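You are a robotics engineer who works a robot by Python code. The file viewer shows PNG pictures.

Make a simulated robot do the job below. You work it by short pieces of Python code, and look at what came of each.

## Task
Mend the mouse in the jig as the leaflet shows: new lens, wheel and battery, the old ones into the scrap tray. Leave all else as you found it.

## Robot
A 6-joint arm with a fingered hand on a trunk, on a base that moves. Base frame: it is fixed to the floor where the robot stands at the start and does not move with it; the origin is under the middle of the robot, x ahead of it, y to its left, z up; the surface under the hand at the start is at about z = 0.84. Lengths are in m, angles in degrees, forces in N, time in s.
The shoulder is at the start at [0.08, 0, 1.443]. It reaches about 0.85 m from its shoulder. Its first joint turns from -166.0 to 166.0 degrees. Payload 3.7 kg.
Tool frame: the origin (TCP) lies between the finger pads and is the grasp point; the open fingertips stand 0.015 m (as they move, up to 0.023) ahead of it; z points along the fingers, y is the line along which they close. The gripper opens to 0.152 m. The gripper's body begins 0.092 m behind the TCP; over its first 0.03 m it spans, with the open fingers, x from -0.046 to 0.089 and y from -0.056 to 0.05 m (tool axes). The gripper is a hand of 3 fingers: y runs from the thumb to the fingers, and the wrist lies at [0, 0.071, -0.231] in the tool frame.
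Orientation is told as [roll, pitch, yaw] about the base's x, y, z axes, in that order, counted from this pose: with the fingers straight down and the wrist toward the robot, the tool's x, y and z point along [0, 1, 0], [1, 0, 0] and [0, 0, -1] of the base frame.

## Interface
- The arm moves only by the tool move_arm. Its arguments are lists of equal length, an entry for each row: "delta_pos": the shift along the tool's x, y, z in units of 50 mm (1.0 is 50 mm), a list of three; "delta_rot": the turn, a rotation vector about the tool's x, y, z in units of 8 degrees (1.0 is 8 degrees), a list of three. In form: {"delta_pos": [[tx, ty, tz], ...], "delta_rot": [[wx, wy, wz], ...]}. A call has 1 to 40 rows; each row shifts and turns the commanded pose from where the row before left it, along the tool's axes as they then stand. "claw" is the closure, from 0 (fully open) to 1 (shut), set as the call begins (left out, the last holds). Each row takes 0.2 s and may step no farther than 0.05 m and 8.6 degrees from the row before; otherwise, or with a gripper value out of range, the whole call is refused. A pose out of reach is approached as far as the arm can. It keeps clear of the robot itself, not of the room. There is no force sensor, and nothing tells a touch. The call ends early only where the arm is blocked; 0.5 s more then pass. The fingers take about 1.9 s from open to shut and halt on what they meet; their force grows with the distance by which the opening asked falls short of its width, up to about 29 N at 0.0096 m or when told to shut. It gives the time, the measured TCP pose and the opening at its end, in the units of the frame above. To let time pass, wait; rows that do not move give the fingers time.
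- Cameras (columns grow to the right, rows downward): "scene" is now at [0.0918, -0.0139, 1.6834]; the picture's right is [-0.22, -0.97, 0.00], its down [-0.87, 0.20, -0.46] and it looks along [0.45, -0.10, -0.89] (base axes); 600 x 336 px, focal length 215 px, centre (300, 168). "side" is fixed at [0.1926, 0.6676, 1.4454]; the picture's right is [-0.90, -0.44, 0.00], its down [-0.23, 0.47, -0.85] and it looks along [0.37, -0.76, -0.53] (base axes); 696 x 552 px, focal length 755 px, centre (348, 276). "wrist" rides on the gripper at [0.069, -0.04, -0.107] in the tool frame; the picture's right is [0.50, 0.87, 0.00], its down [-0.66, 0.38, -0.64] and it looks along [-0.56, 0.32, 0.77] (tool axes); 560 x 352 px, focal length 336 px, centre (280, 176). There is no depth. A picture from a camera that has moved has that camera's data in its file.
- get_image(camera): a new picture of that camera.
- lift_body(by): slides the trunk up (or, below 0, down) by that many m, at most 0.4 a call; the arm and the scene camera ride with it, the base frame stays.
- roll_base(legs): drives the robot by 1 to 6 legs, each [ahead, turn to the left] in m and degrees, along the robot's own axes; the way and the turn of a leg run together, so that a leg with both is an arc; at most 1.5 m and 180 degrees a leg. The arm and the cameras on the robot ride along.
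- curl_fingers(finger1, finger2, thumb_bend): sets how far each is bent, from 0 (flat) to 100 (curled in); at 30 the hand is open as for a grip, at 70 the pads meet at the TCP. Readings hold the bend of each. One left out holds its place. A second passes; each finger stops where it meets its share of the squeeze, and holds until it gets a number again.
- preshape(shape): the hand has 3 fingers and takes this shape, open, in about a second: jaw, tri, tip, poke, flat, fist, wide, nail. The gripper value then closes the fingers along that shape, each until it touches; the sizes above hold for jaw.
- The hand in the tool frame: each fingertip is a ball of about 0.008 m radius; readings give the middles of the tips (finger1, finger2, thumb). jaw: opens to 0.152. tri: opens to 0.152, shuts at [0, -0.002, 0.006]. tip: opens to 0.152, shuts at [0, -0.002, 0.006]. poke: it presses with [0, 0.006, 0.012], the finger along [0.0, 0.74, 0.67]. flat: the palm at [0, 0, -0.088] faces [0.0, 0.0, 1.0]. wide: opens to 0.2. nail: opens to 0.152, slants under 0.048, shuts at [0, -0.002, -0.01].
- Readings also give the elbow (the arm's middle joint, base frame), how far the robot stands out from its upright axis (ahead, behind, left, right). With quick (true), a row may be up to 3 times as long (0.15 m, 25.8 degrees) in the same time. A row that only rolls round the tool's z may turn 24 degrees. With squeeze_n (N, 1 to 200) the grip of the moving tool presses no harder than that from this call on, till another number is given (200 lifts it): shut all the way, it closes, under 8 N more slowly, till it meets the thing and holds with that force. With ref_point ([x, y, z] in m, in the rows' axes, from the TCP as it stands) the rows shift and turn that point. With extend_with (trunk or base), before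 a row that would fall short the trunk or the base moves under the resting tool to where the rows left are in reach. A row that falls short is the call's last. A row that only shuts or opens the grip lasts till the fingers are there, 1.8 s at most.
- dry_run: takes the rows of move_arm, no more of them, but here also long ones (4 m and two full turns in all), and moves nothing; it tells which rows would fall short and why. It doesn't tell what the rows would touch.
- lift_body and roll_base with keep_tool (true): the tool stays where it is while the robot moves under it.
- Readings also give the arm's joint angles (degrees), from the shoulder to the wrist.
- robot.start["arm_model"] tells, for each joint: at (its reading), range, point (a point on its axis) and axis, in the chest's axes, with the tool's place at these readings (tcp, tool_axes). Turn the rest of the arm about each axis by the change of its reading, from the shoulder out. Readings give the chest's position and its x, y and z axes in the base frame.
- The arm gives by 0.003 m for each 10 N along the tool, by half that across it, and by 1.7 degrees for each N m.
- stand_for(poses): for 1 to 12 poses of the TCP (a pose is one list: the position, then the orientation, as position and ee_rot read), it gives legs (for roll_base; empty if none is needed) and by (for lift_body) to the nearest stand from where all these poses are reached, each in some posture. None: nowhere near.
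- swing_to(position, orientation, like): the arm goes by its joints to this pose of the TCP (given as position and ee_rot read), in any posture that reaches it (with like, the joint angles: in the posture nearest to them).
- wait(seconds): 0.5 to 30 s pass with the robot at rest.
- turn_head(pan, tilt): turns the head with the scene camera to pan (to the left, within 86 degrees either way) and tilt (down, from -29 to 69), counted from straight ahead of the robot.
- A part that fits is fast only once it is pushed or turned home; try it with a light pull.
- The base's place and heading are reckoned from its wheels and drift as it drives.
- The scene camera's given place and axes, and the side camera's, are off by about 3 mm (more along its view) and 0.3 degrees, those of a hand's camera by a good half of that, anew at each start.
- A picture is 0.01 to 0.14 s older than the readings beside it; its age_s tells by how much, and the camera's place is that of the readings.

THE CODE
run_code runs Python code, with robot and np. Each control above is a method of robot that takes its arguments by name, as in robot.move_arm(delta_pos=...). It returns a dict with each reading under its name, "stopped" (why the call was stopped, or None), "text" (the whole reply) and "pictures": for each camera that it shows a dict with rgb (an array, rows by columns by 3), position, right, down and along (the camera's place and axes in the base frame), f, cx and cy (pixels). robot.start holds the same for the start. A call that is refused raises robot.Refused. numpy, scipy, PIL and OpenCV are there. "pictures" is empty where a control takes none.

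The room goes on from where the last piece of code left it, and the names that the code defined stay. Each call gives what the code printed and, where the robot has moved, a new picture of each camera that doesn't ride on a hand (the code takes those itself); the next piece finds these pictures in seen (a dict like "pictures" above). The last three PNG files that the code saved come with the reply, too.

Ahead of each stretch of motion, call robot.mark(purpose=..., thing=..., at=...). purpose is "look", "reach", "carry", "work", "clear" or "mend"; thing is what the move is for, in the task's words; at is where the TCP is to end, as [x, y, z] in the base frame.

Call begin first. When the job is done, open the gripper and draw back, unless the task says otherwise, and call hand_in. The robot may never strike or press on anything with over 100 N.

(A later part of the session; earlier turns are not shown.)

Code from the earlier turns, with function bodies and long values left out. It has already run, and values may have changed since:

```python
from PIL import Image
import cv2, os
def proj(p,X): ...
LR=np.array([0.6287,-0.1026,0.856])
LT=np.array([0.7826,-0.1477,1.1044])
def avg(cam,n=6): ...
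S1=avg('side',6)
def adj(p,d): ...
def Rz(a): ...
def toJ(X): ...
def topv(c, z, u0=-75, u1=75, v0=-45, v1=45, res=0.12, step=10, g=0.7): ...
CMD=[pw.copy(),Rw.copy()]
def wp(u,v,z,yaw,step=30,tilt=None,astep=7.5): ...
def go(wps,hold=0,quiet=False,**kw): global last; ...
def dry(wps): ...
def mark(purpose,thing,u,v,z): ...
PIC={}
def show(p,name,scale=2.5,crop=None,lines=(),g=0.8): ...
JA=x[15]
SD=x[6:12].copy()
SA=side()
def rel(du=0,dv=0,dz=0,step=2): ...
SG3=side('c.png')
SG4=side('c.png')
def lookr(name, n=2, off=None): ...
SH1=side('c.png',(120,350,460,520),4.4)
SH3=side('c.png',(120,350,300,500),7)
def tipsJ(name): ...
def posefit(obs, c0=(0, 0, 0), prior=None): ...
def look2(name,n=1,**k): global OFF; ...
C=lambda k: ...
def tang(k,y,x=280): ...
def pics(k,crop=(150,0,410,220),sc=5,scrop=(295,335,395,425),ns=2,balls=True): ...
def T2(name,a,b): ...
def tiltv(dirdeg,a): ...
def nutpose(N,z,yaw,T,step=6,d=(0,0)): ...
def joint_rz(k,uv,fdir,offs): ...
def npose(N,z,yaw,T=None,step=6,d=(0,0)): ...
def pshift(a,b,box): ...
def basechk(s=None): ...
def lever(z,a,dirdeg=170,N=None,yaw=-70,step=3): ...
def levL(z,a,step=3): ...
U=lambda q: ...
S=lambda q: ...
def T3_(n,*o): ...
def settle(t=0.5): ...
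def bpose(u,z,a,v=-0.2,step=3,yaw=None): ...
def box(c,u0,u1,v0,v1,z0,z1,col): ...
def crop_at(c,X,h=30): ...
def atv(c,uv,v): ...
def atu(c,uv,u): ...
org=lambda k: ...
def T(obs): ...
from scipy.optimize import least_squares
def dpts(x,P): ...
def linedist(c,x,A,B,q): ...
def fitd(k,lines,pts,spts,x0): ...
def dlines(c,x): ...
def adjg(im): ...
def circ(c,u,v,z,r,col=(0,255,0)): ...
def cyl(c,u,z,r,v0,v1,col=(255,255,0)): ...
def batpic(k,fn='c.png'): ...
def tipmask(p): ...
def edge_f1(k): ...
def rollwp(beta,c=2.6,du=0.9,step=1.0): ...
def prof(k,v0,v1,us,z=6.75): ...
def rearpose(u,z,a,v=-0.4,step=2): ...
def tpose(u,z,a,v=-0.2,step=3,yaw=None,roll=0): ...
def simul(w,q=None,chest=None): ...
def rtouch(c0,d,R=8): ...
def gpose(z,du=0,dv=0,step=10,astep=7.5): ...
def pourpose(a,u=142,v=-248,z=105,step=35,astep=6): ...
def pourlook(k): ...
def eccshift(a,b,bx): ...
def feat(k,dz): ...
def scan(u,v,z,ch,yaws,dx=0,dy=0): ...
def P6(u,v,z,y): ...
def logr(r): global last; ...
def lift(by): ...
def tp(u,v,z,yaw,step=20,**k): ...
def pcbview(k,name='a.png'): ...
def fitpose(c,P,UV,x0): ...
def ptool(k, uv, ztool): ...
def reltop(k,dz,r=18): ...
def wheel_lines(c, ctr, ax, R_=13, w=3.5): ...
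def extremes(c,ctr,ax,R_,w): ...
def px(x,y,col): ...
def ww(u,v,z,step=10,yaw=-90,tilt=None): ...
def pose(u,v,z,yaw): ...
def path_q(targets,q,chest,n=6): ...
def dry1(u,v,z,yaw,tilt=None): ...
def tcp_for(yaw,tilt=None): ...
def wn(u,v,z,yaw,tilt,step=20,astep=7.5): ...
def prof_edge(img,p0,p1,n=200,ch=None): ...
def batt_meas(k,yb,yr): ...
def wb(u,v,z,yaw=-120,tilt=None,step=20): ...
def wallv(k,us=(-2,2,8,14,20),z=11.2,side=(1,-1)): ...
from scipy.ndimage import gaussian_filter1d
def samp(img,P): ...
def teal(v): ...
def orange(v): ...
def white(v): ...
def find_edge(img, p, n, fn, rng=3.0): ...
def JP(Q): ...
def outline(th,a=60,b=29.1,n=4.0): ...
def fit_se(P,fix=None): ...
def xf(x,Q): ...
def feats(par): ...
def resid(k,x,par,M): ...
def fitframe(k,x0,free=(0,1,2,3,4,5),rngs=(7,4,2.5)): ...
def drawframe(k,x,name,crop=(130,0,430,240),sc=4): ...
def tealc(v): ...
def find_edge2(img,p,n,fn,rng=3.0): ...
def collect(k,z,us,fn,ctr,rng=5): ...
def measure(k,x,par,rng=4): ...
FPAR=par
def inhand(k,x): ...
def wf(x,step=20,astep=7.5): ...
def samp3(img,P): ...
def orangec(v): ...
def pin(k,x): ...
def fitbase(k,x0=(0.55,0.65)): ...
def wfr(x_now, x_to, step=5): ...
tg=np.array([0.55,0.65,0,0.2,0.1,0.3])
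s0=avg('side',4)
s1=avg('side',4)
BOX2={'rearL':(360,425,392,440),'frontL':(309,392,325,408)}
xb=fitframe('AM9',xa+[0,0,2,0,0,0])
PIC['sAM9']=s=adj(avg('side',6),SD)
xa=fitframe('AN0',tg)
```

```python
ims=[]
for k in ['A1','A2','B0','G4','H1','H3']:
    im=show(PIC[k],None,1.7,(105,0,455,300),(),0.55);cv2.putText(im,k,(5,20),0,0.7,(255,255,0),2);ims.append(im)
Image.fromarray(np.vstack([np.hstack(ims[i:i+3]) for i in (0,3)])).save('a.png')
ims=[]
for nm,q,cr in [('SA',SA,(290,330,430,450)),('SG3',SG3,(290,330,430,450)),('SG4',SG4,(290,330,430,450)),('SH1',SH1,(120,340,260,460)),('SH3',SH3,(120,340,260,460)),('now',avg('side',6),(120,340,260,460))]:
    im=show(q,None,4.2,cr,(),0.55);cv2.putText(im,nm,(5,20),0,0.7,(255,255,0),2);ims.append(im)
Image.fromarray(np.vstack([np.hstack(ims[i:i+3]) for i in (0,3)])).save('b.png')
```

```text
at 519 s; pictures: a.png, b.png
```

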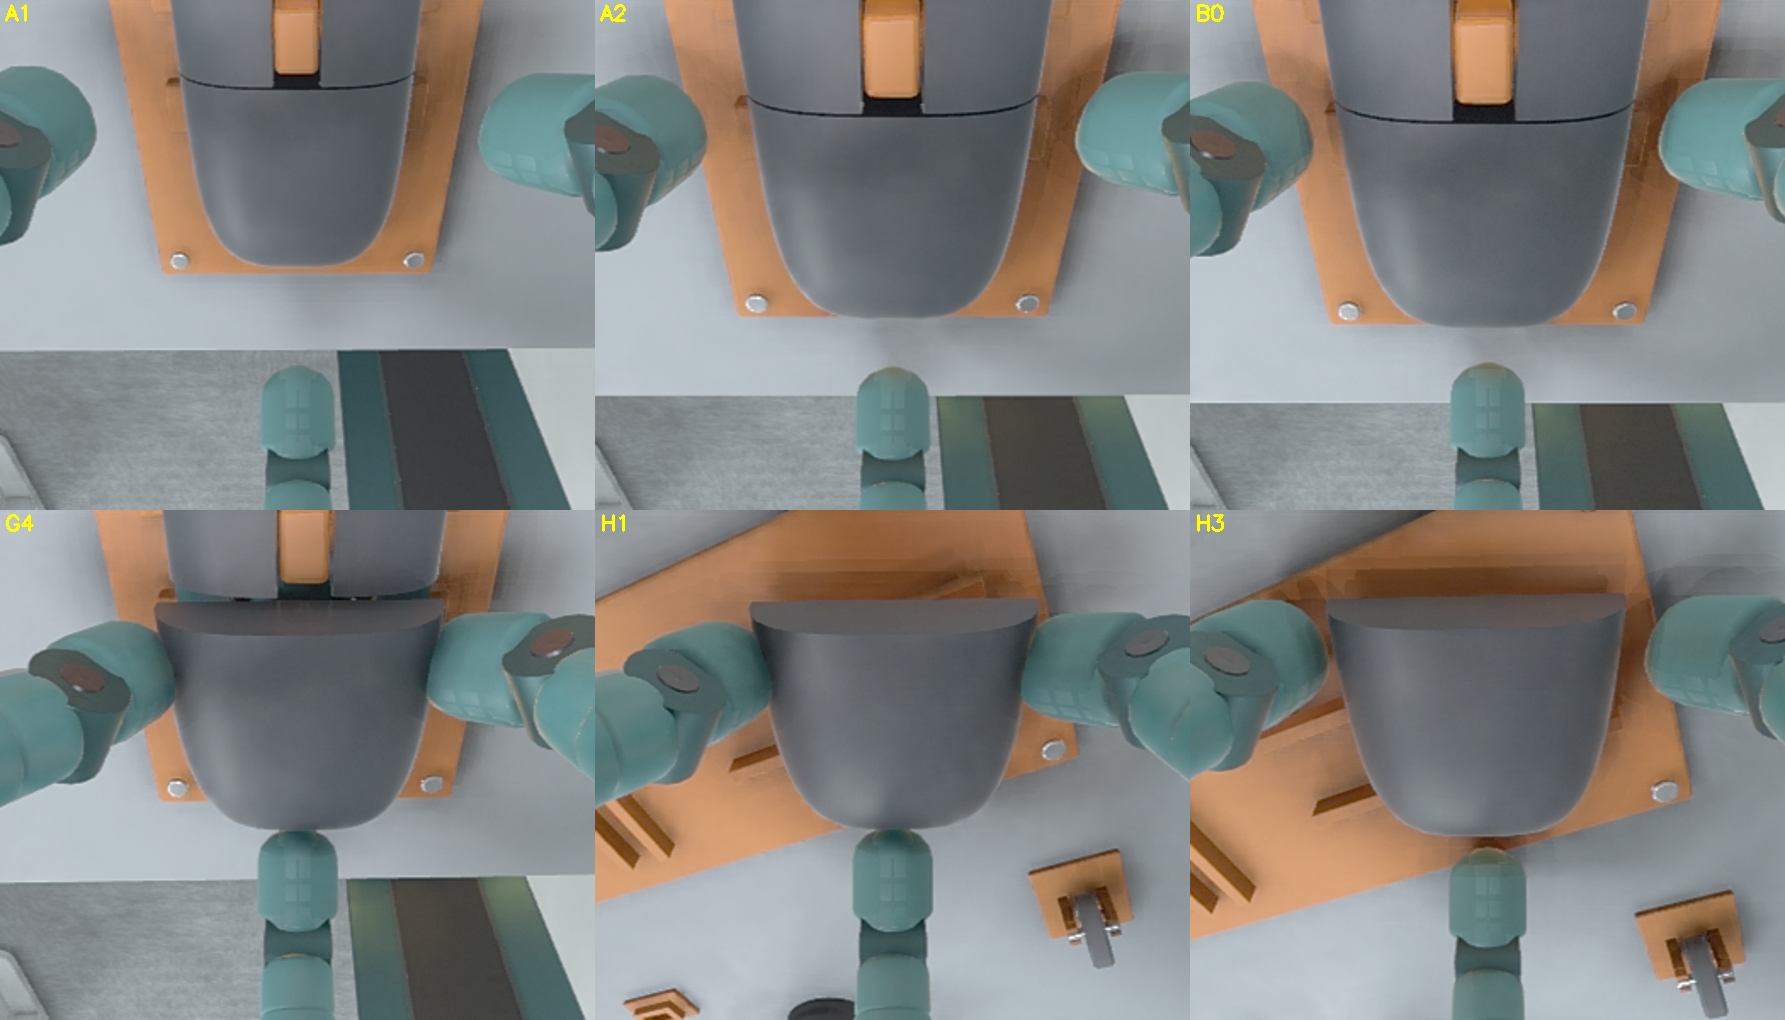

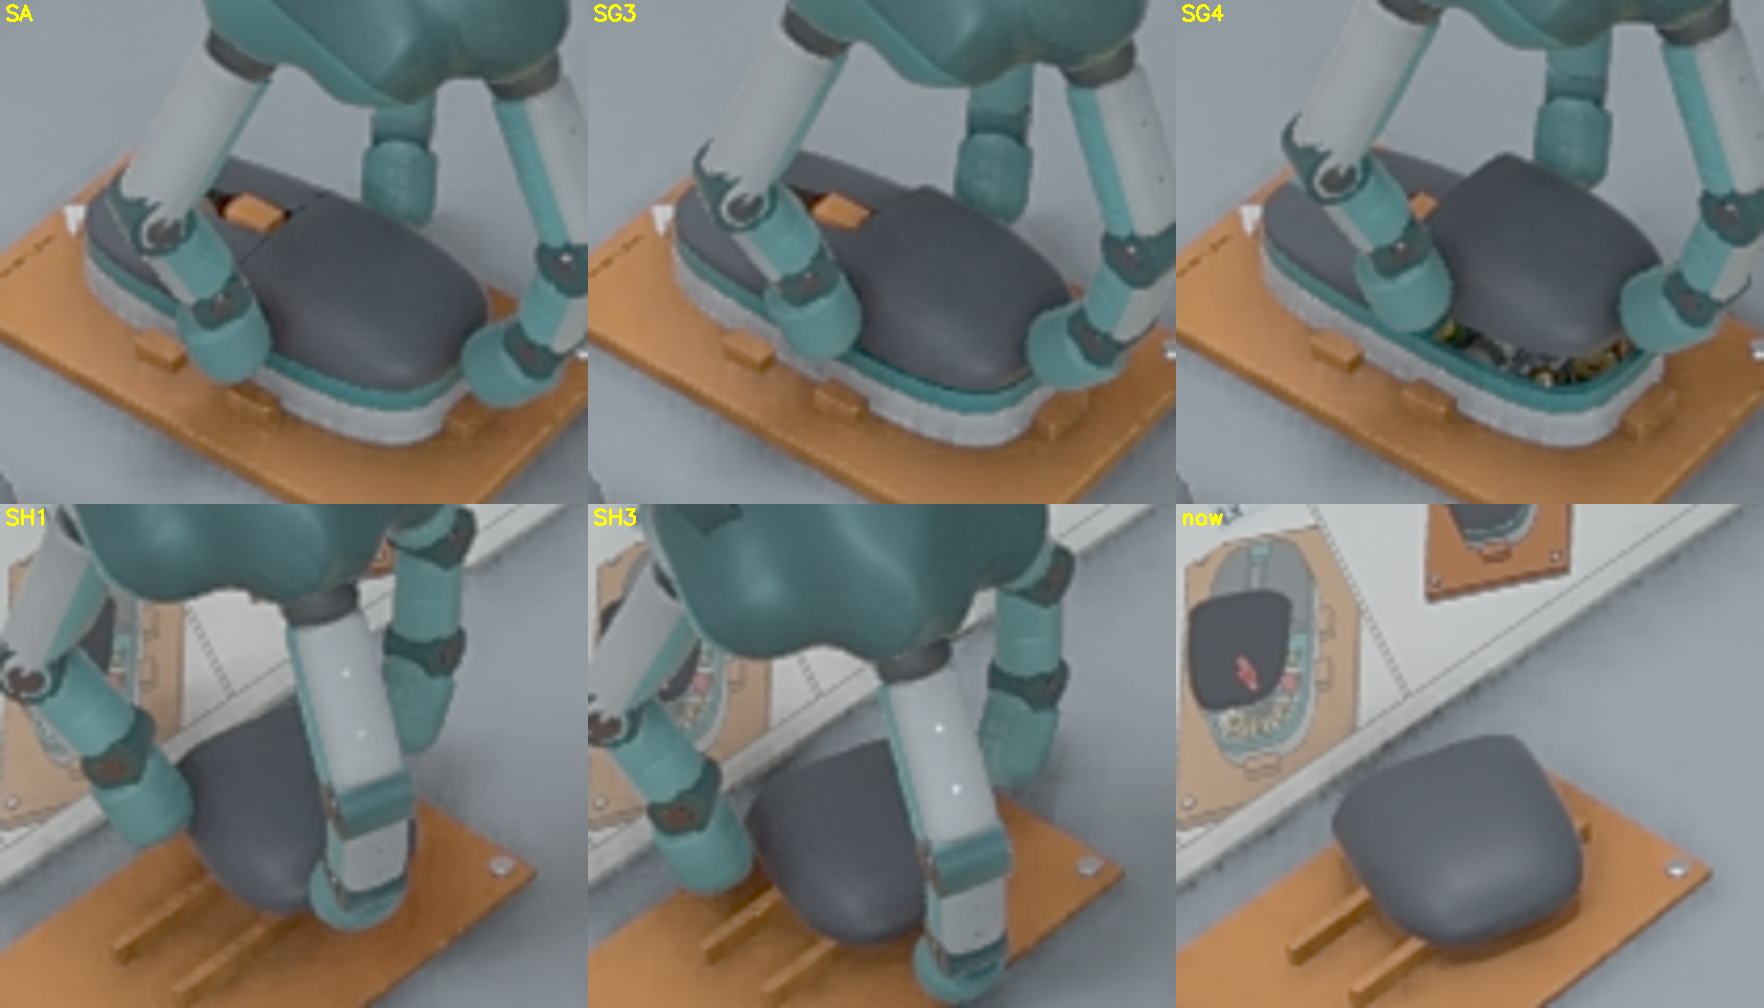

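```python
OF=np.array([-0.2,2.9,-4.3])
mark('reach','cover',123,145,13)
w=[tp(-28.5,4,38,-121.5,step=15),tp(-20,14,56,-122.5,step=22),tp(100,122,58,-139,step=42),tp(122.5,144.5,42,-142,step=20)]
dry(w+[tp(122.5,144.5,12,-142)])
go(w,hold=1,claw=0.44)
lookr('AN1',4)
print(tipsJ('AN1').round(1))
show(PIC['AN1'],'a.png',3,None,(),0.6)
PIC['sAN1']=s=adj(avg('side',6),SD);show(s,'b.png',8,(120,340,260,460),(),0.55)
show(s,'c.png',8,(300,345,425,450),(),0.55)
```

```text
12 rows: every row is in reach
fingertips at the last pose, as now bent (base frame): [[0.625, 0.125, 0.858], [0.586, 0.204, 0.857], [0.673, 0.197, 0.858]]
t 521.7 stop None | cmdJ [122.7 141.6  46.3] measJ [123.1 142.8  44.7] rot err [-0.2 -0.1 -0.1] 
  grip 0.0845 tip bend [48.0, 48.0, 48.0] tip r [51.2 50.8 50.7] tip z [5.8 6.1 7.1] 
  q [-16.6, 38.8, 0.0, 62.5, 6.9, -61.8, 169.2] chest [-0.0005, 0.0005, 1.3517]
AN1 cam TCP [124.3 143.7  42.6] read [123.1 142.8  44.7] cmd [122.7 141.6  46.3]
[[130.3  92.8  37.7]
 [ 76.2 162.8  37.4]
 [163.2 174.7  36.4]]
at 522 s; pictures: scene, side, a.png, b.png, c.png
```

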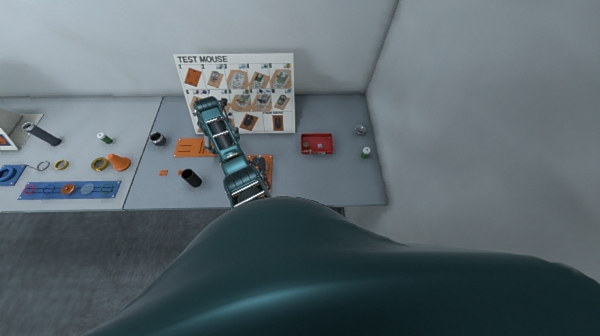

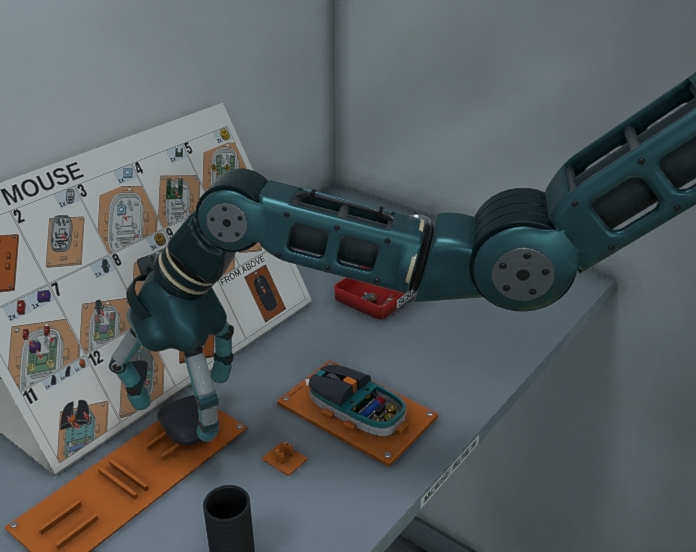

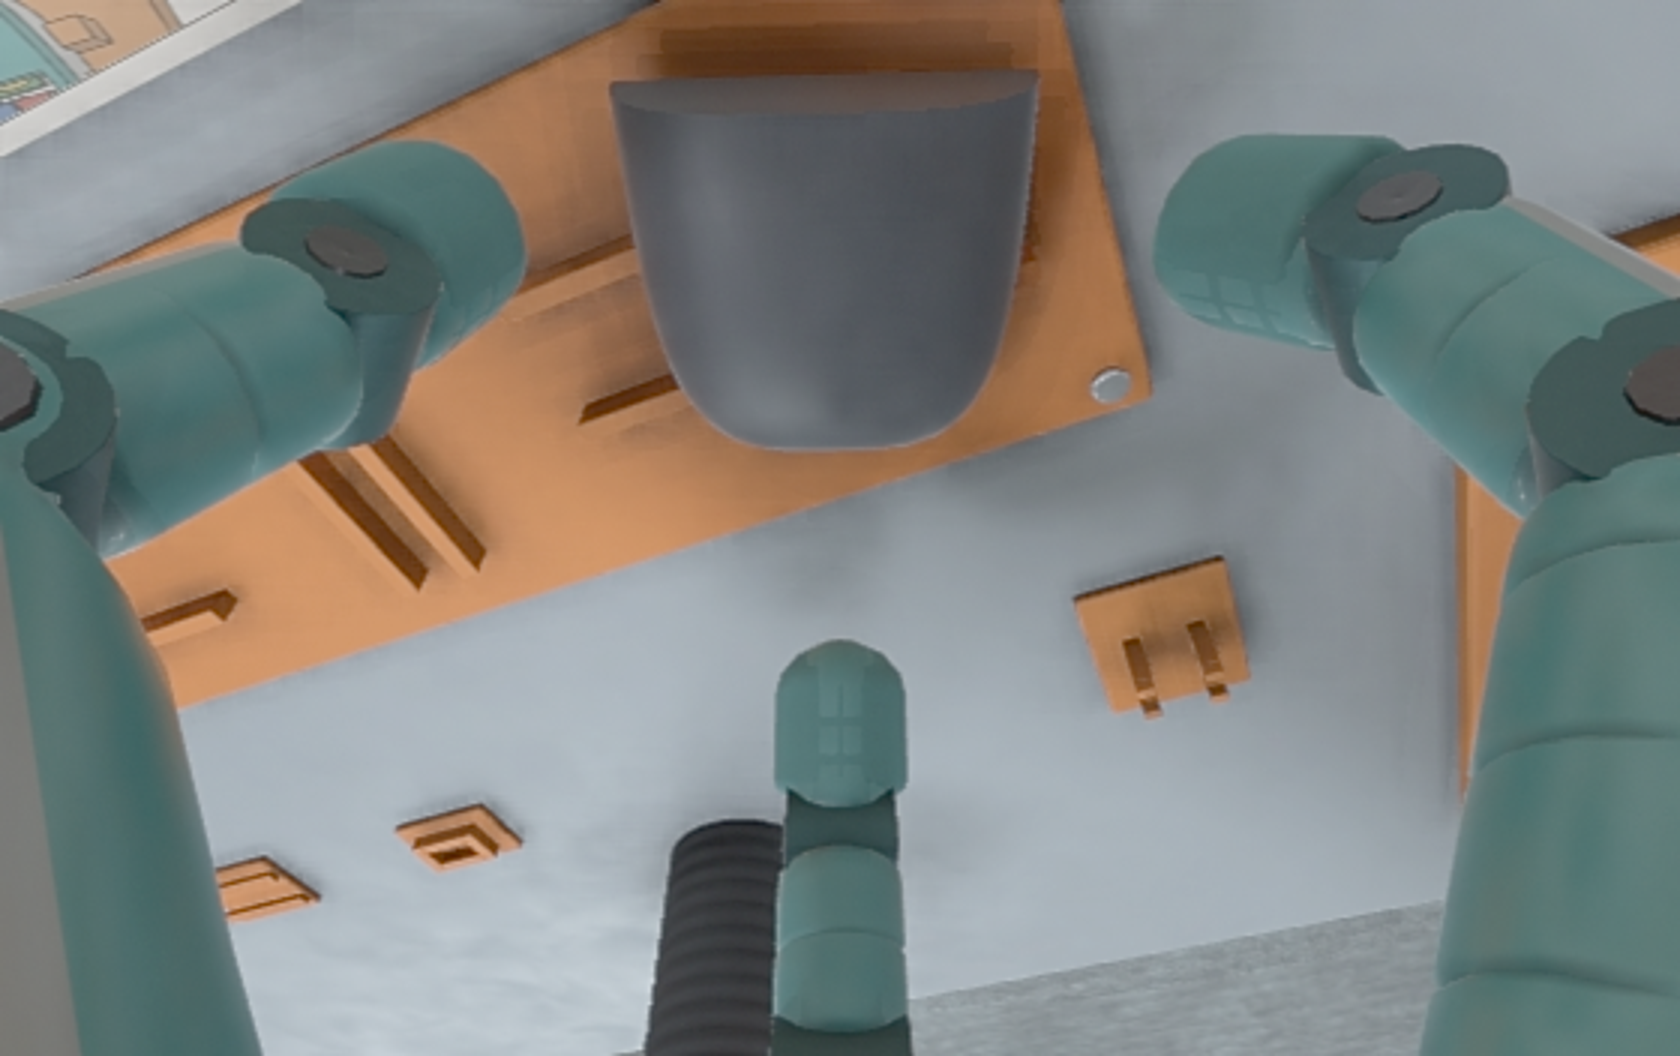

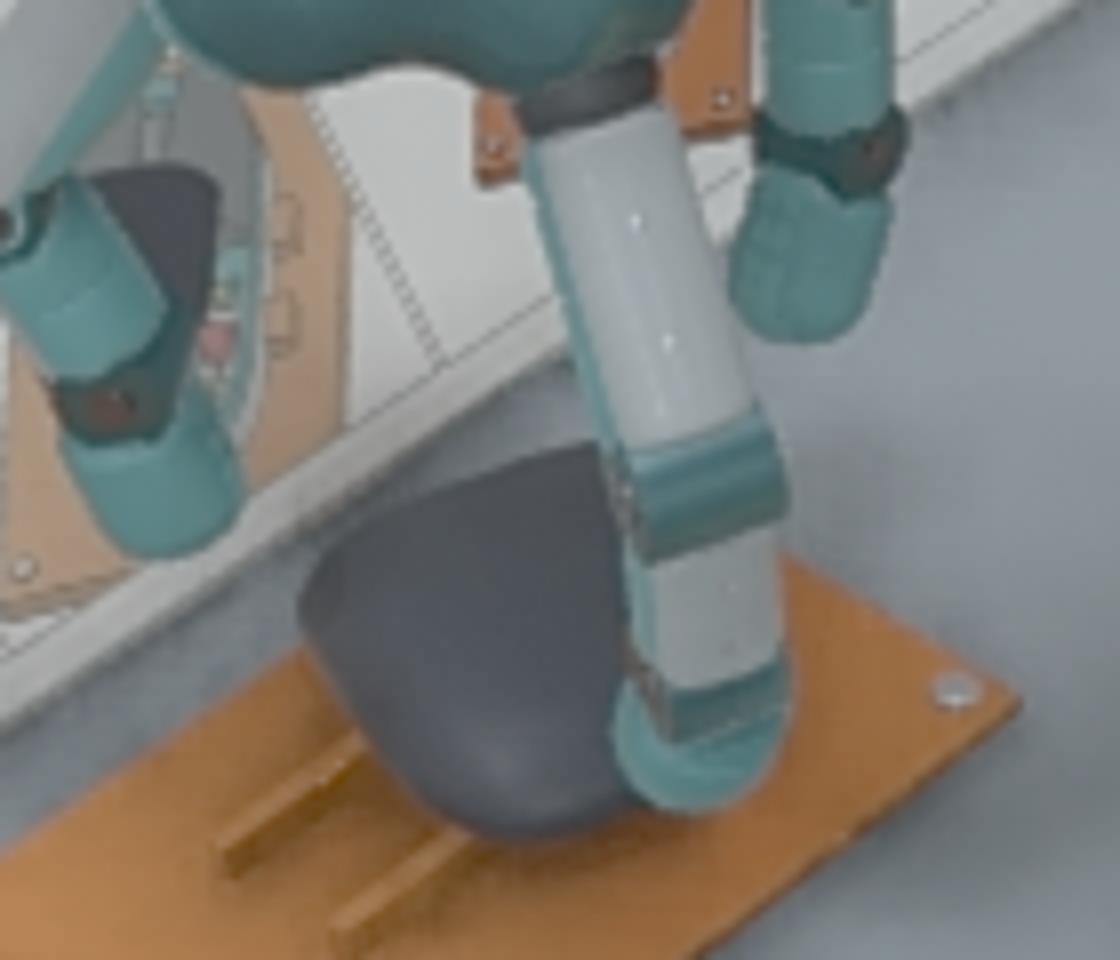

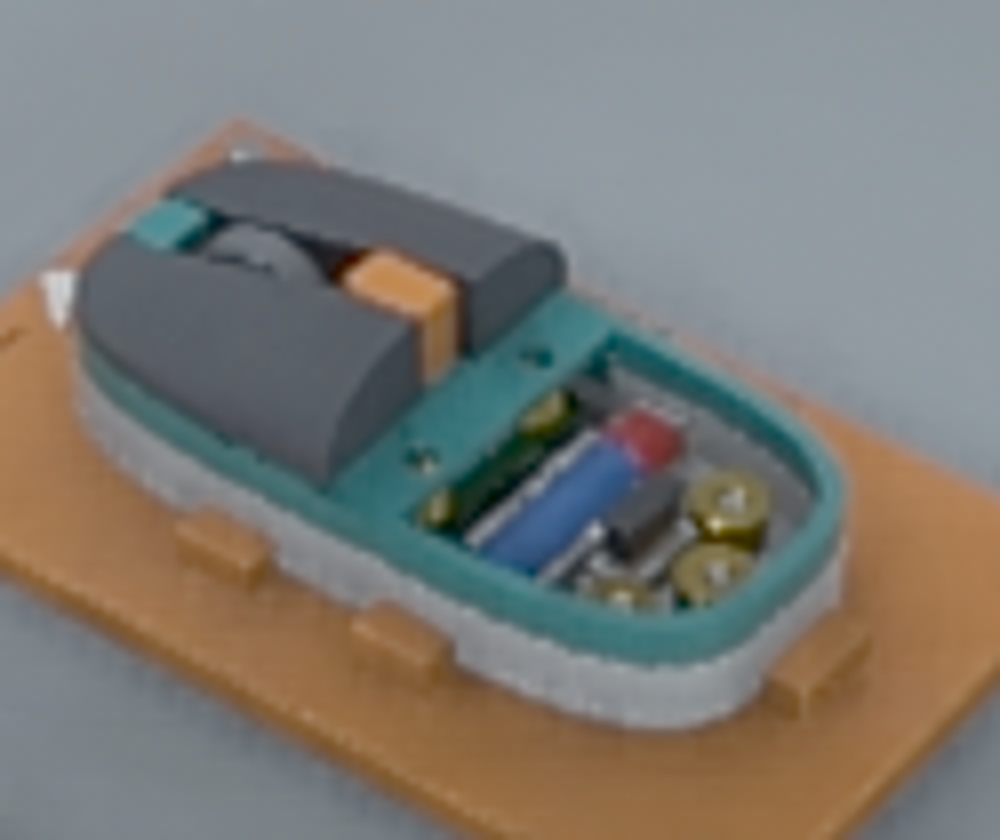

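```python
def cov_pts(g,na=91,ne=25):
    a,b,n,h,m,uf,z0=g
    t_=np.radians(np.linspace(90,270,na));o=outline(t_,a,b,n)
    e=np.linspace(0,np.pi/2,ne);s=np.cos(e)**(2/m);zz=np.sin(e)**(2/m)
    s=np.nan_to_num(s)
    P=np.stack([np.minimum(o[:,None,0]*s[None],uf),o[:,None,1]*s[None],np.broadcast_to(z0+h*zz[None],(na,ne))],-1).reshape(-1,3)
    return P
def cov_arc(g,N=41):
    a,b,n,h,m,uf,z0=g;e=np.linspace(0,np.pi,N)
    return np.stack([np.full(N,uf),b*np.sign(np.cos(e))*np.abs(np.cos(e))**(2/m),z0+h*np.abs(np.sin(e))**(2/m)],-1)
def cov_hull(c,x,g):
    q=proj(c,JP(xf(x,cov_pts(g))));from scipy.spatial import ConvexHull
    return q[ConvexHull(q).vertices]
def poly_sd(poly,pts,closed=True):
    A=poly if closed else poly[:-1];B=np.roll(poly,-1,0) if closed else poly[1:];d=B-A;L=np.linalg.norm(d,axis=1)+1e-9
    r=pts[:,None]-A[None];tt=np.clip((r*d).sum(-1)/L**2,0,1);dist=np.linalg.norm(r-tt[...,None]*d,axis=-1);j=dist.argmin(1);i=np.arange(len(pts))
    return (r[i,j,0]*d[j,1]-r[i,j,1]*d[j,0])/L[j]
def col_edge(img,p,n,rng):
    s=np.arange(-rng-2.5,rng+2.51,0.125);v=samp3(img,p[None]+s[:,None]*n[None]).astype(float)
    d=np.linalg.norm(gaussian_filter1d(v,6,axis=0,order=1),axis=1)*8;i=np.argmax(np.where(np.abs(s)<=rng,d,-1))
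    return s[i],d[i],v[max(i-18,0)],v[min(i+18,len(s)-1)]
def resample(poly,step,closed=True):
    Q=np.vstack([poly,poly[:1]]) if closed else poly;L=np.r_[0,np.cumsum(np.linalg.norm(np.diff(Q,axis=0),axis=1))];s=np.arange(step/2,L[-1],step)
    f_=lambda s:np.stack([np.interp(s,L,Q[:,0]),np.interp(s,L,Q[:,1])],-1)
    d=f_(s+0.7)-f_(s-0.7);d/=np.linalg.norm(d,axis=1)[:,None];return f_(s),np.stack([d[:,1],-d[:,0]],-1)
def cov_meas(pic,c,x,g,rng,seated=False,step=5):
    img=pic['rgb'];H,W=img.shape[:2];sil=[];arc=[]
    hull=cov_hull(c,x,g);A=proj(c,JP(xf(x,cov_arc(g))));ends=A[[0,-1]]
    for p,n_ in zip(*resample(hull,step)):
        if not(6<p[0]<W-6 and 6<p[1]<H-6): continue
        if np.linalg.norm(ends-p,axis=1).min()<3: continue
        if seated and abs(poly_sd(ends,p[None],False)[0])<2.0: continue
        s,w,ci,co=col_edge(img,p,n_,rng)
        if w<9 or abs(s)>rng-0.1 or teal(co)>0.07 or teal(ci)>0.07: continue
        if seated and (co[0]-co[2])<15 and co.mean()<ci.mean()+25: continue
        sil.append(p+s*n_)
    P_,N_=resample(A,step,False)
    for p,n_ in zip(P_[1:-1],N_[1:-1]):
        if not(6<p[0]<W-6 and 6<p[1]<H-6): continue
        n_=n_*np.sign(n_[1]) # down the picture = onto the dome
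        if seated:
            s=np.arange(-rng-2,rng+2.01,0.125);v=samp3(img,p[None]+s[:,None]*n_[None]).mean(-1);d=gaussian_filter1d(v,4,order=1)*8;i=np.argmax(np.where(np.abs(s)<=rng,d,-99))
            if d[i]>6: arc.append(p+s[i]*n_)
        else:
            tn=np.array([n_[1],-n_[0]]);s=np.arange(-rng-2,rng+2.01,0.125)
            v=np.mean([samp3(img,p[None]+tn*o_+s[:,None]*n_[None]) for o_ in (-2,-1,0,1,2)],0);d=np.linalg.norm(gaussian_filter1d(v,6,axis=0,order=1),axis=1)*8;i=np.argmax(np.where(np.abs(s)<=rng,d,-99))
            if d[i]>3 and abs(s[i])<rng-0.1: arc.append(p+s[i]*n_)
    return np.array(sil).reshape(-1,2),np.array(arc).reshape(-1,2)
def cov_res(c,x,g,M):
    r=[poly_sd(cov_hull(c,x,g),M[0])]
    if len(M[1]): r.append(poly_sd(proj(c,JP(xf(x,cov_arc(g)))),M[1],False)*0.8)
    return np.concatenate(r)
def cov_draw(pic,c,x,g,name,crop,sc,M=None):
    h=cov_hull(c,x,g);L=[(np.vstack([h,h[:1]]),(255,255,0)),(proj(c,JP(xf(x,cov_arc(g)))),(0,255,255))]
    im=show(pic,None,sc,crop,L,0.55)
    if M is not None:
        for q in np.vstack(M): cv2.circle(im,tuple(np.round((q-crop[:2])*sc).astype(int).tolist()),2,(255,0,255),-1)
    if name: Image.fromarray(im).save(name)
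    return im
g=np.array([60,29,3.54,15,2.6,-0.4,17.9])
ims=[cov_draw(PIC[k],C(k),np.array([0,0,0,0,0,0.]),g,None,(180,20,380,210),3) for k in ['A1','A2']]
ims.append(cov_draw(PIC['AN1'],C('AN1'),np.array([154,133.5,-14.5,0,0,-20.]),g,None,(180,0,380,190),3))
Image.fromarray(np.hstack(ims)).save('a.png')
```

```text
at 522 s; pictures: a.png
```

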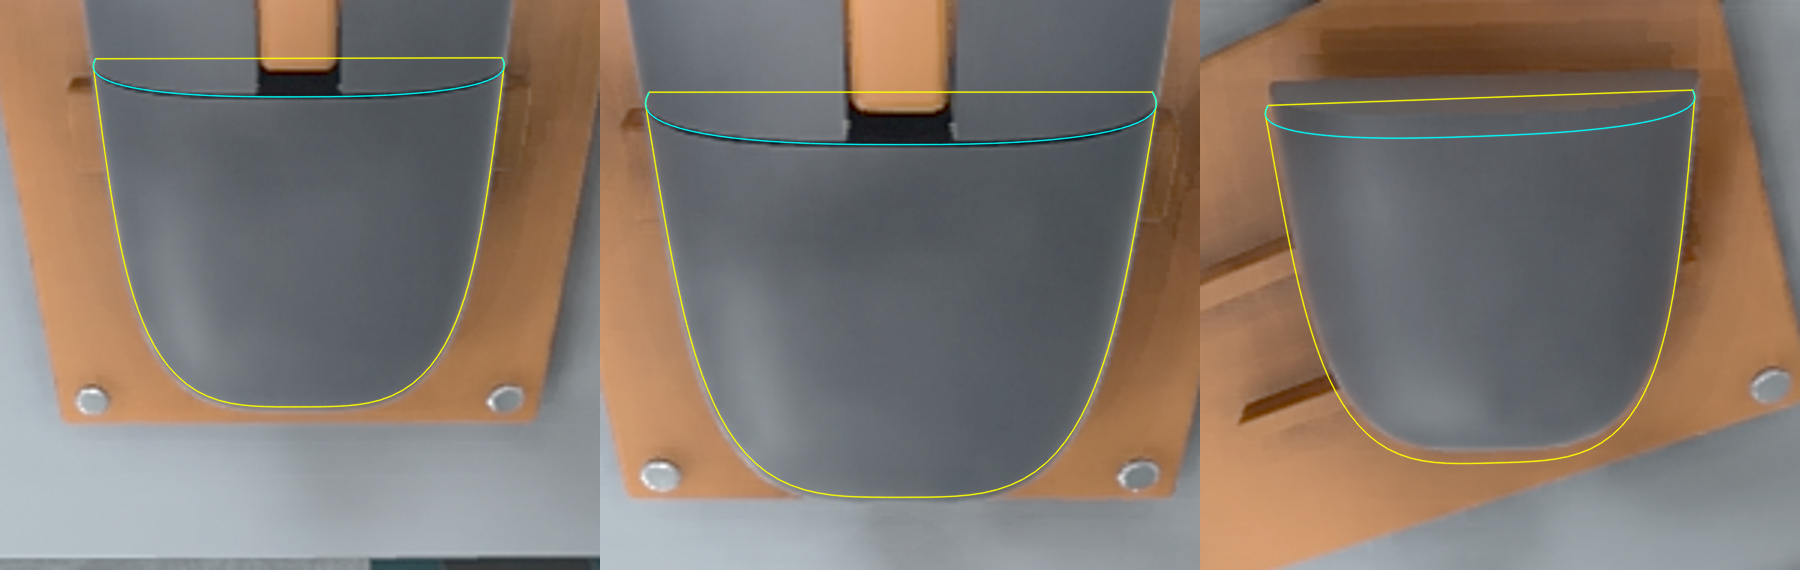

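```python
# mouse pose at the start from the orange button
for k in ['A1','A2','B0']:
    M=[m for m in measure(k,np.zeros(6),FPAR,3) if m[3] in 'rs']
    s=least_squares(lambda y:resid(k,np.r_[y[0],y[1],0,0,0,0],FPAR,M),[0,0]);print(k,s.x.round(2),len(M))
def fitcover(k,x0,g,free=(0,1,2,3,4,5),rngs=(8,4,2.5),seated=False,quiet=False):
    x=np.array(x0,float);free=list(free);c=C(k)
    for rng in rngs:
        M=cov_meas(PIC[k],c,x,g,rng,seated)
        def f(y): xx=x.copy();xx[free]=y;return cov_res(c,xx,g,M)
        s=least_squares(f,x[free],loss='soft_l1',f_scale=0.25,jac=lambda y:np.stack([(f(y+e*0.05)-f(y-e*0.05))/0.1 for e in np.eye(len(y))],1));x[free]=s.x
    cov=np.linalg.pinv(s.jac.T@s.jac)*0.25**2
    if not quiet: print(k,'cover',x.round(2),'sd',np.sqrt(np.diag(cov)).round(2),'n',len(M[0]),len(M[1]),'med',np.median(np.abs(s.fun)).round(2))
    return x,M
def guess(k):
    t,R=PIC[k]['tool'];RJ_=Rz(JA).T@R;yaw=np.degrees(np.arctan2(RJ_[1,1],RJ_[0,1]))+120;tj=toJ(t)
    return np.array([tj[0]+33.5*np.cos(np.radians(yaw)),tj[1]+33.5*np.sin(np.radians(yaw)),tj[2]-30,0,0,yaw+1])
XS={'AN1':np.array([156.5,132.3,-14.5,0,0,-20.]),'H1':guess('H1'),'G4':guess('G4'),'H3':guess('H3')+[1,0,3,0,0,0]}
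for k in XS: XS[k],_=fitcover(k,XS[k],g)
xs=np.zeros(6)
ks=list(XS)
for it in range(3):
    MS={k:cov_meas(PIC[k],C(k),xs,g,3 if it else 4,True) for k in ['A1','A2']};MS.update({k:cov_meas(PIC[k],C(k),XS[k],g,3) for k in ks})
    def unpack(y): return np.r_[y[:6],17.7],np.r_[0,y[6],0,0,0,y[7]],y[8:].reshape(-1,6)
    def f(y):
        gg,x_,X_=unpack(y)
        return np.concatenate([cov_res(C(k),x_,gg,MS[k]) for k in ['A1','A2']]+[cov_res(C(k),X_[i],gg,MS[k]) for i,k in enumerate(ks)])
    y0=np.r_[g[:6],xs[1],xs[5],np.concatenate([XS[k] for k in ks])]
    s=least_squares(f,y0,loss='soft_l1',f_scale=0.25,jac=lambda y:np.stack([(f(y+e*0.03)-f(y-e*0.03))/0.06 for e in np.eye(len(y))],1),max_nfev=12)
    g,xs,X_=unpack(s.x);XS=dict(zip(ks,X_));print(g.round(2),xs.round(2),np.median(np.abs(s.fun)).round(2))
for k in ks: print(k,XS[k].round(2),toJ(PIC[k]['tool'][0]).round(1))
CG=g.copy()
ims=[cov_draw(PIC[k],C(k),x,g,None,(180,y0,380,y0+190),3,MS[k]) for k,x,y0 in [('A1',xs,20),('A2',xs,20),('AN1',XS['AN1'],0),('H1',XS['H1'],20),('G4',XS['G4'],20),('H3',XS['H3'],20)]]
Image.fromarray(np.vstack([np.hstack(ims[:3]),np.hstack(ims[3:])])).save('a.png')
```

```text
A1 [-0.16  0.01] 15
A2 [-0.15  0.2 ] 15
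B0 [0.15 0.59] 13
AN1 cover [156.1  131.71 -15.14   0.89   0.02 -20.95] sd [0.07 0.05 0.17 0.38 0.12 0.1 ] n 82 27 med 0.31
H1 cover [152.25 128.85   1.25   0.67  -2.64 -21.48] sd [0.07 0.1  0.17 0.3  0.1  0.11] n 79 35 med 0.44
G4 cover [-0.6   1.23 15.11 -1.62 -0.54  0.14] sd [0.14 0.08 0.25 0.31 0.13 0.08] n 53 33 med 0.24
H3 cover [156.44 132.1  -13.9    1.77   0.1  -21.17] sd [0.07 0.06 0.12 0.29 0.1  0.08] n 93 34 med 0.46
[60.01 28.97  3.48 16.53  2.8  -0.18 17.7 ] [ 0.   -0.13  0.    0.    0.    0.05] 0.19
[59.91 28.96  3.49 16.69  2.81 -0.11 17.7 ] [ 0.   -0.12  0.    0.    0.    0.07] 0.21
[59.91 28.95  3.48 16.71  2.81 -0.11 17.7 ] [ 0.   -0.13  0.    0.    0.    0.05] 0.22
AN1 [155.5  131.91 -16.77   2.11   0.78 -20.95] [123.2 143.4  43.5]
H1 [150.85 130.05  -2.63  -0.93  -1.08 -20.96] [120.4 143.1  29.4]
G4 [-0.11  1.08 14.98 -1.16 -1.02 -0.04] [-33.5   2.4  46.3]
H3 [155.87 132.35 -15.52   1.24   0.56 -21.24] [122.3 144.2  12.1]
at 522 s; pictures: a.png
```

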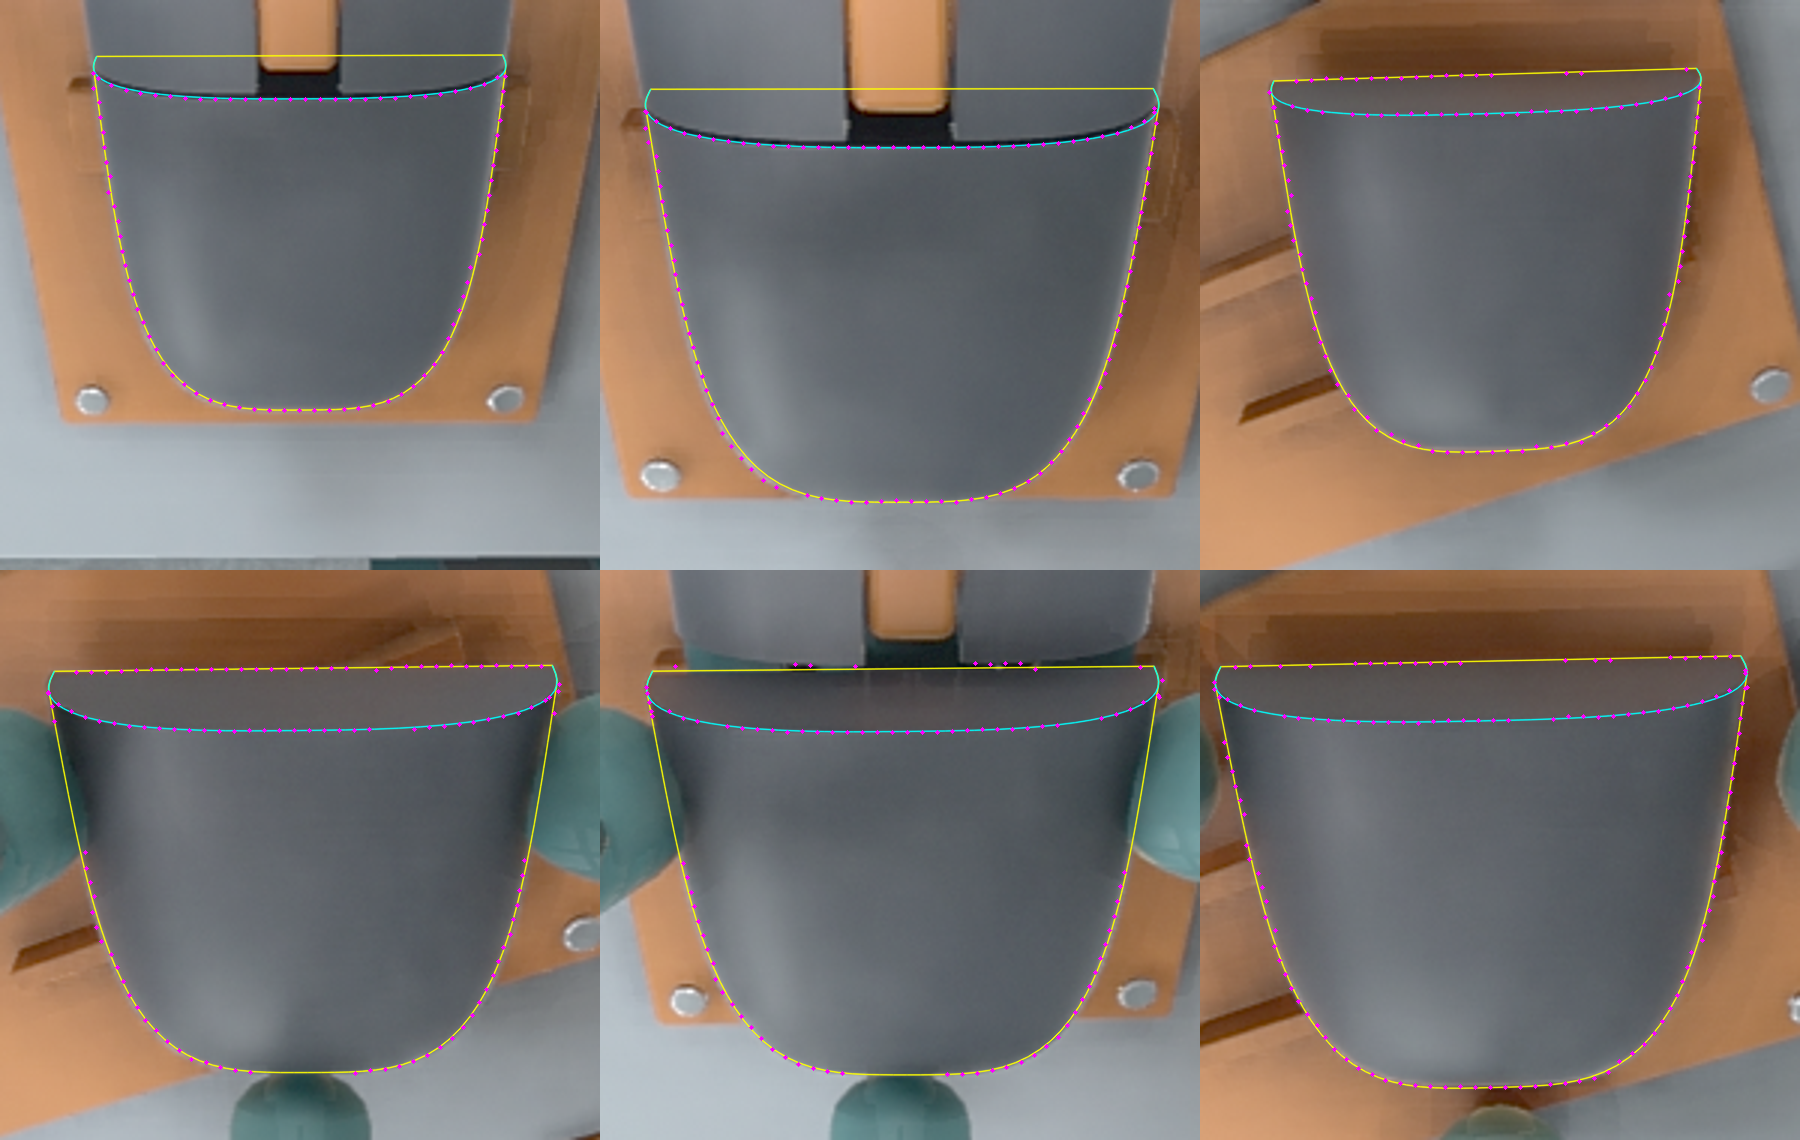

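```python
ims=[topv(C(k),1.5,80,180,85,215,res=0.17,step=10,g=0.6) for k in ['AN1','H0','H1']]
Image.fromarray(np.hstack(ims)).save('a.png')
ss=[k for k in globals() if isinstance(globals()[k],dict) and 'rgb' in globals()[k] and globals()[k]['rgb'].shape[0]==552];print(ss)
ims=[topv(adj(S1,SD) if 'cam' not in S1 else S1,1.5,80,180,85,215,res=0.17,step=10,g=0.6),topv(PIC['sAK2'],1.5,80,180,85,215,res=0.17,step=10,g=0.6)]
Image.fromarray(np.hstack(ims)).save('b.png')
```

```text
['p0_side', 'q', 'S1', 'SA', 'cs', 'SB', 'SC0', 'SC1', 'SC2', 'SD1', 'SD3', 'SD4', 'SE1', 'SE2', 'SE3', 'SF0', 'SF2', 'SG2', 'SG3', 'SG4', 'Sx', 'SH1', 'SH3', 'SI0', 'SI3', 'SI4', 'Ss', 'SI6', 'SI7', 'SI8', 's1', 's7', 's8', 'sM', 'sl', 's0']
at 522 s; pictures: a.png, b.png
```

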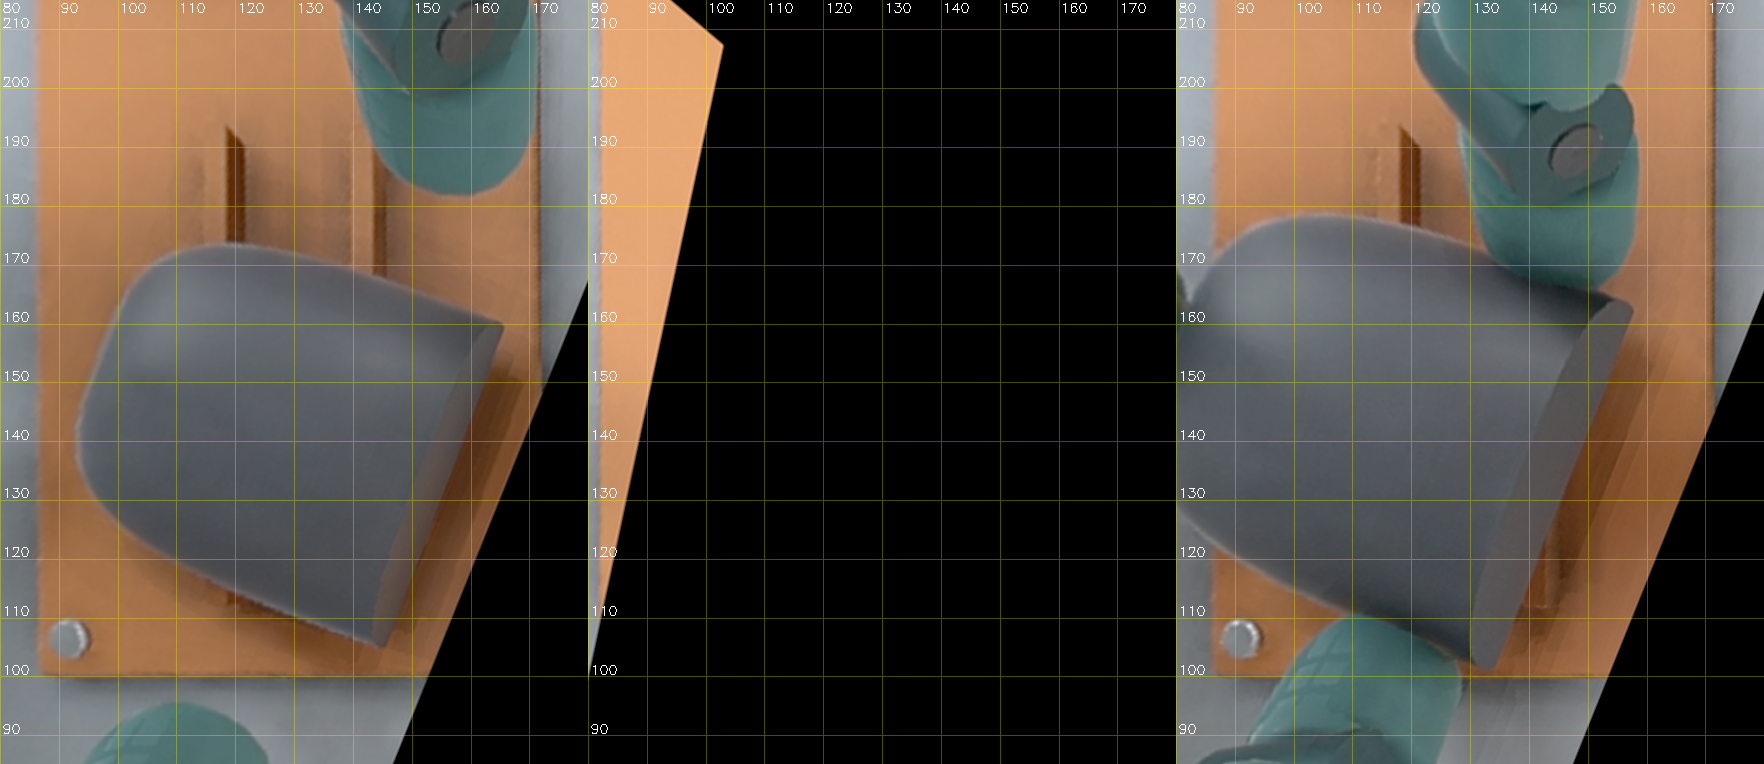

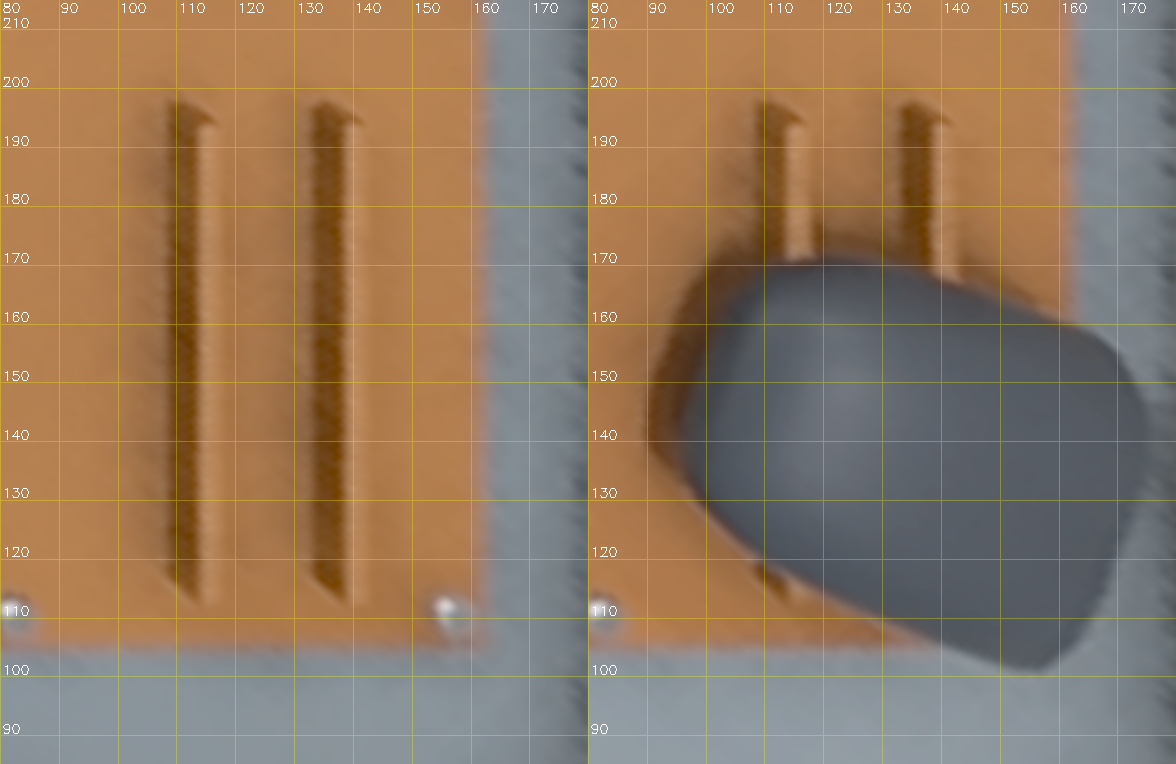

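```python
a_,b_=toJ(LR),toJ(LT);print(a_.round(0),b_.round(0));lean=(b_[0]-a_[0])/(b_[2]-a_[2]);print('leaflet u at z=30,100:',a_[0]+lean*(30-a_[2]),a_[0]+lean*(100-a_[2]))
xc=XS['AN1'];t_now=toJ(PIC['AN1']['tool'][0]);c0=toJ(CMD[0])
ang=np.radians(xc[5]);tgt=np.array([xc[0]-28*np.cos(ang),xc[1]-28*np.sin(ang),17.7+xc[2]+4.2+6]);d=tgt-t_now;print(tgt.round(1),d.round(1))
w=[wp(c0[0]+d[0],c0[1]+d[1],c0[2]+d[2]+14,-141,step=10),wp(c0[0]+d[0],c0[1]+d[1],c0[2]+d[2],-141,step=4.8)]
dry(w);go(w,hold=1,claw=0.475)
lookr('AN2',4);print(tipsJ('AN2').round(1))
xc,M=fitcover('AN2',xc,CG);cov_draw(PIC['AN2'],C('AN2'),xc,CG,'a.png',(110,10,450,280),4,M)
PIC['sAN2']=s=adj(avg('side',4),SD);show(s,'b.png',8,(120,340,260,460),(),0.55);pin('AN2',xc)
```

```text
[ 181. -128.    6.] [ 341. -141.  254.]
leaflet u at z=30,100: 196.93139627990496 241.97591545182212
[129.4 141.9  11.1] [  6.1  -1.5 -32.4]
5 rows: every row is in reach
fingertips at the last pose, as now bent (base frame): [[0.632, 0.122, 0.855], [0.591, 0.2, 0.855], [0.679, 0.196, 0.855]]
t 523.0 stop None | cmdJ [128.8 140.1  13.9] measJ [130.4 142.2  10. ] rot err [ 0.3 -0.1 -0.4] 
  grip 0.0797 tip bend [49.0, 49.0, 49.0] tip r [47.9 48.3 48.2] tip z [5.3 5.8 6.2] 
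  q [-15.8, 40.1, 0.0, 52.6, 9.2, -53.3, 166.1] chest [-0.0003, 0.0005, 1.3517]
AN2 cam TCP [130.7 142.1   8.8] read [130.4 142.2  10. ] cmd [128.8 140.1  13.9]
[[138.5  95.2   3.9]
 [ 85.1 160.    3.4]
 [167.3 173.    3. ]]
AN2 cover [155.92 132.14 -16.55   1.14   0.55 -20.74] sd [0.08 0.04 0.11 0.21 0.08 0.07] n 78 32 med 0.22
in hand [ 24.23 -13.66   8.1 ] [1.14 0.55 0.26]
at 523 s; pictures: scene, side, a.png, b.png
```

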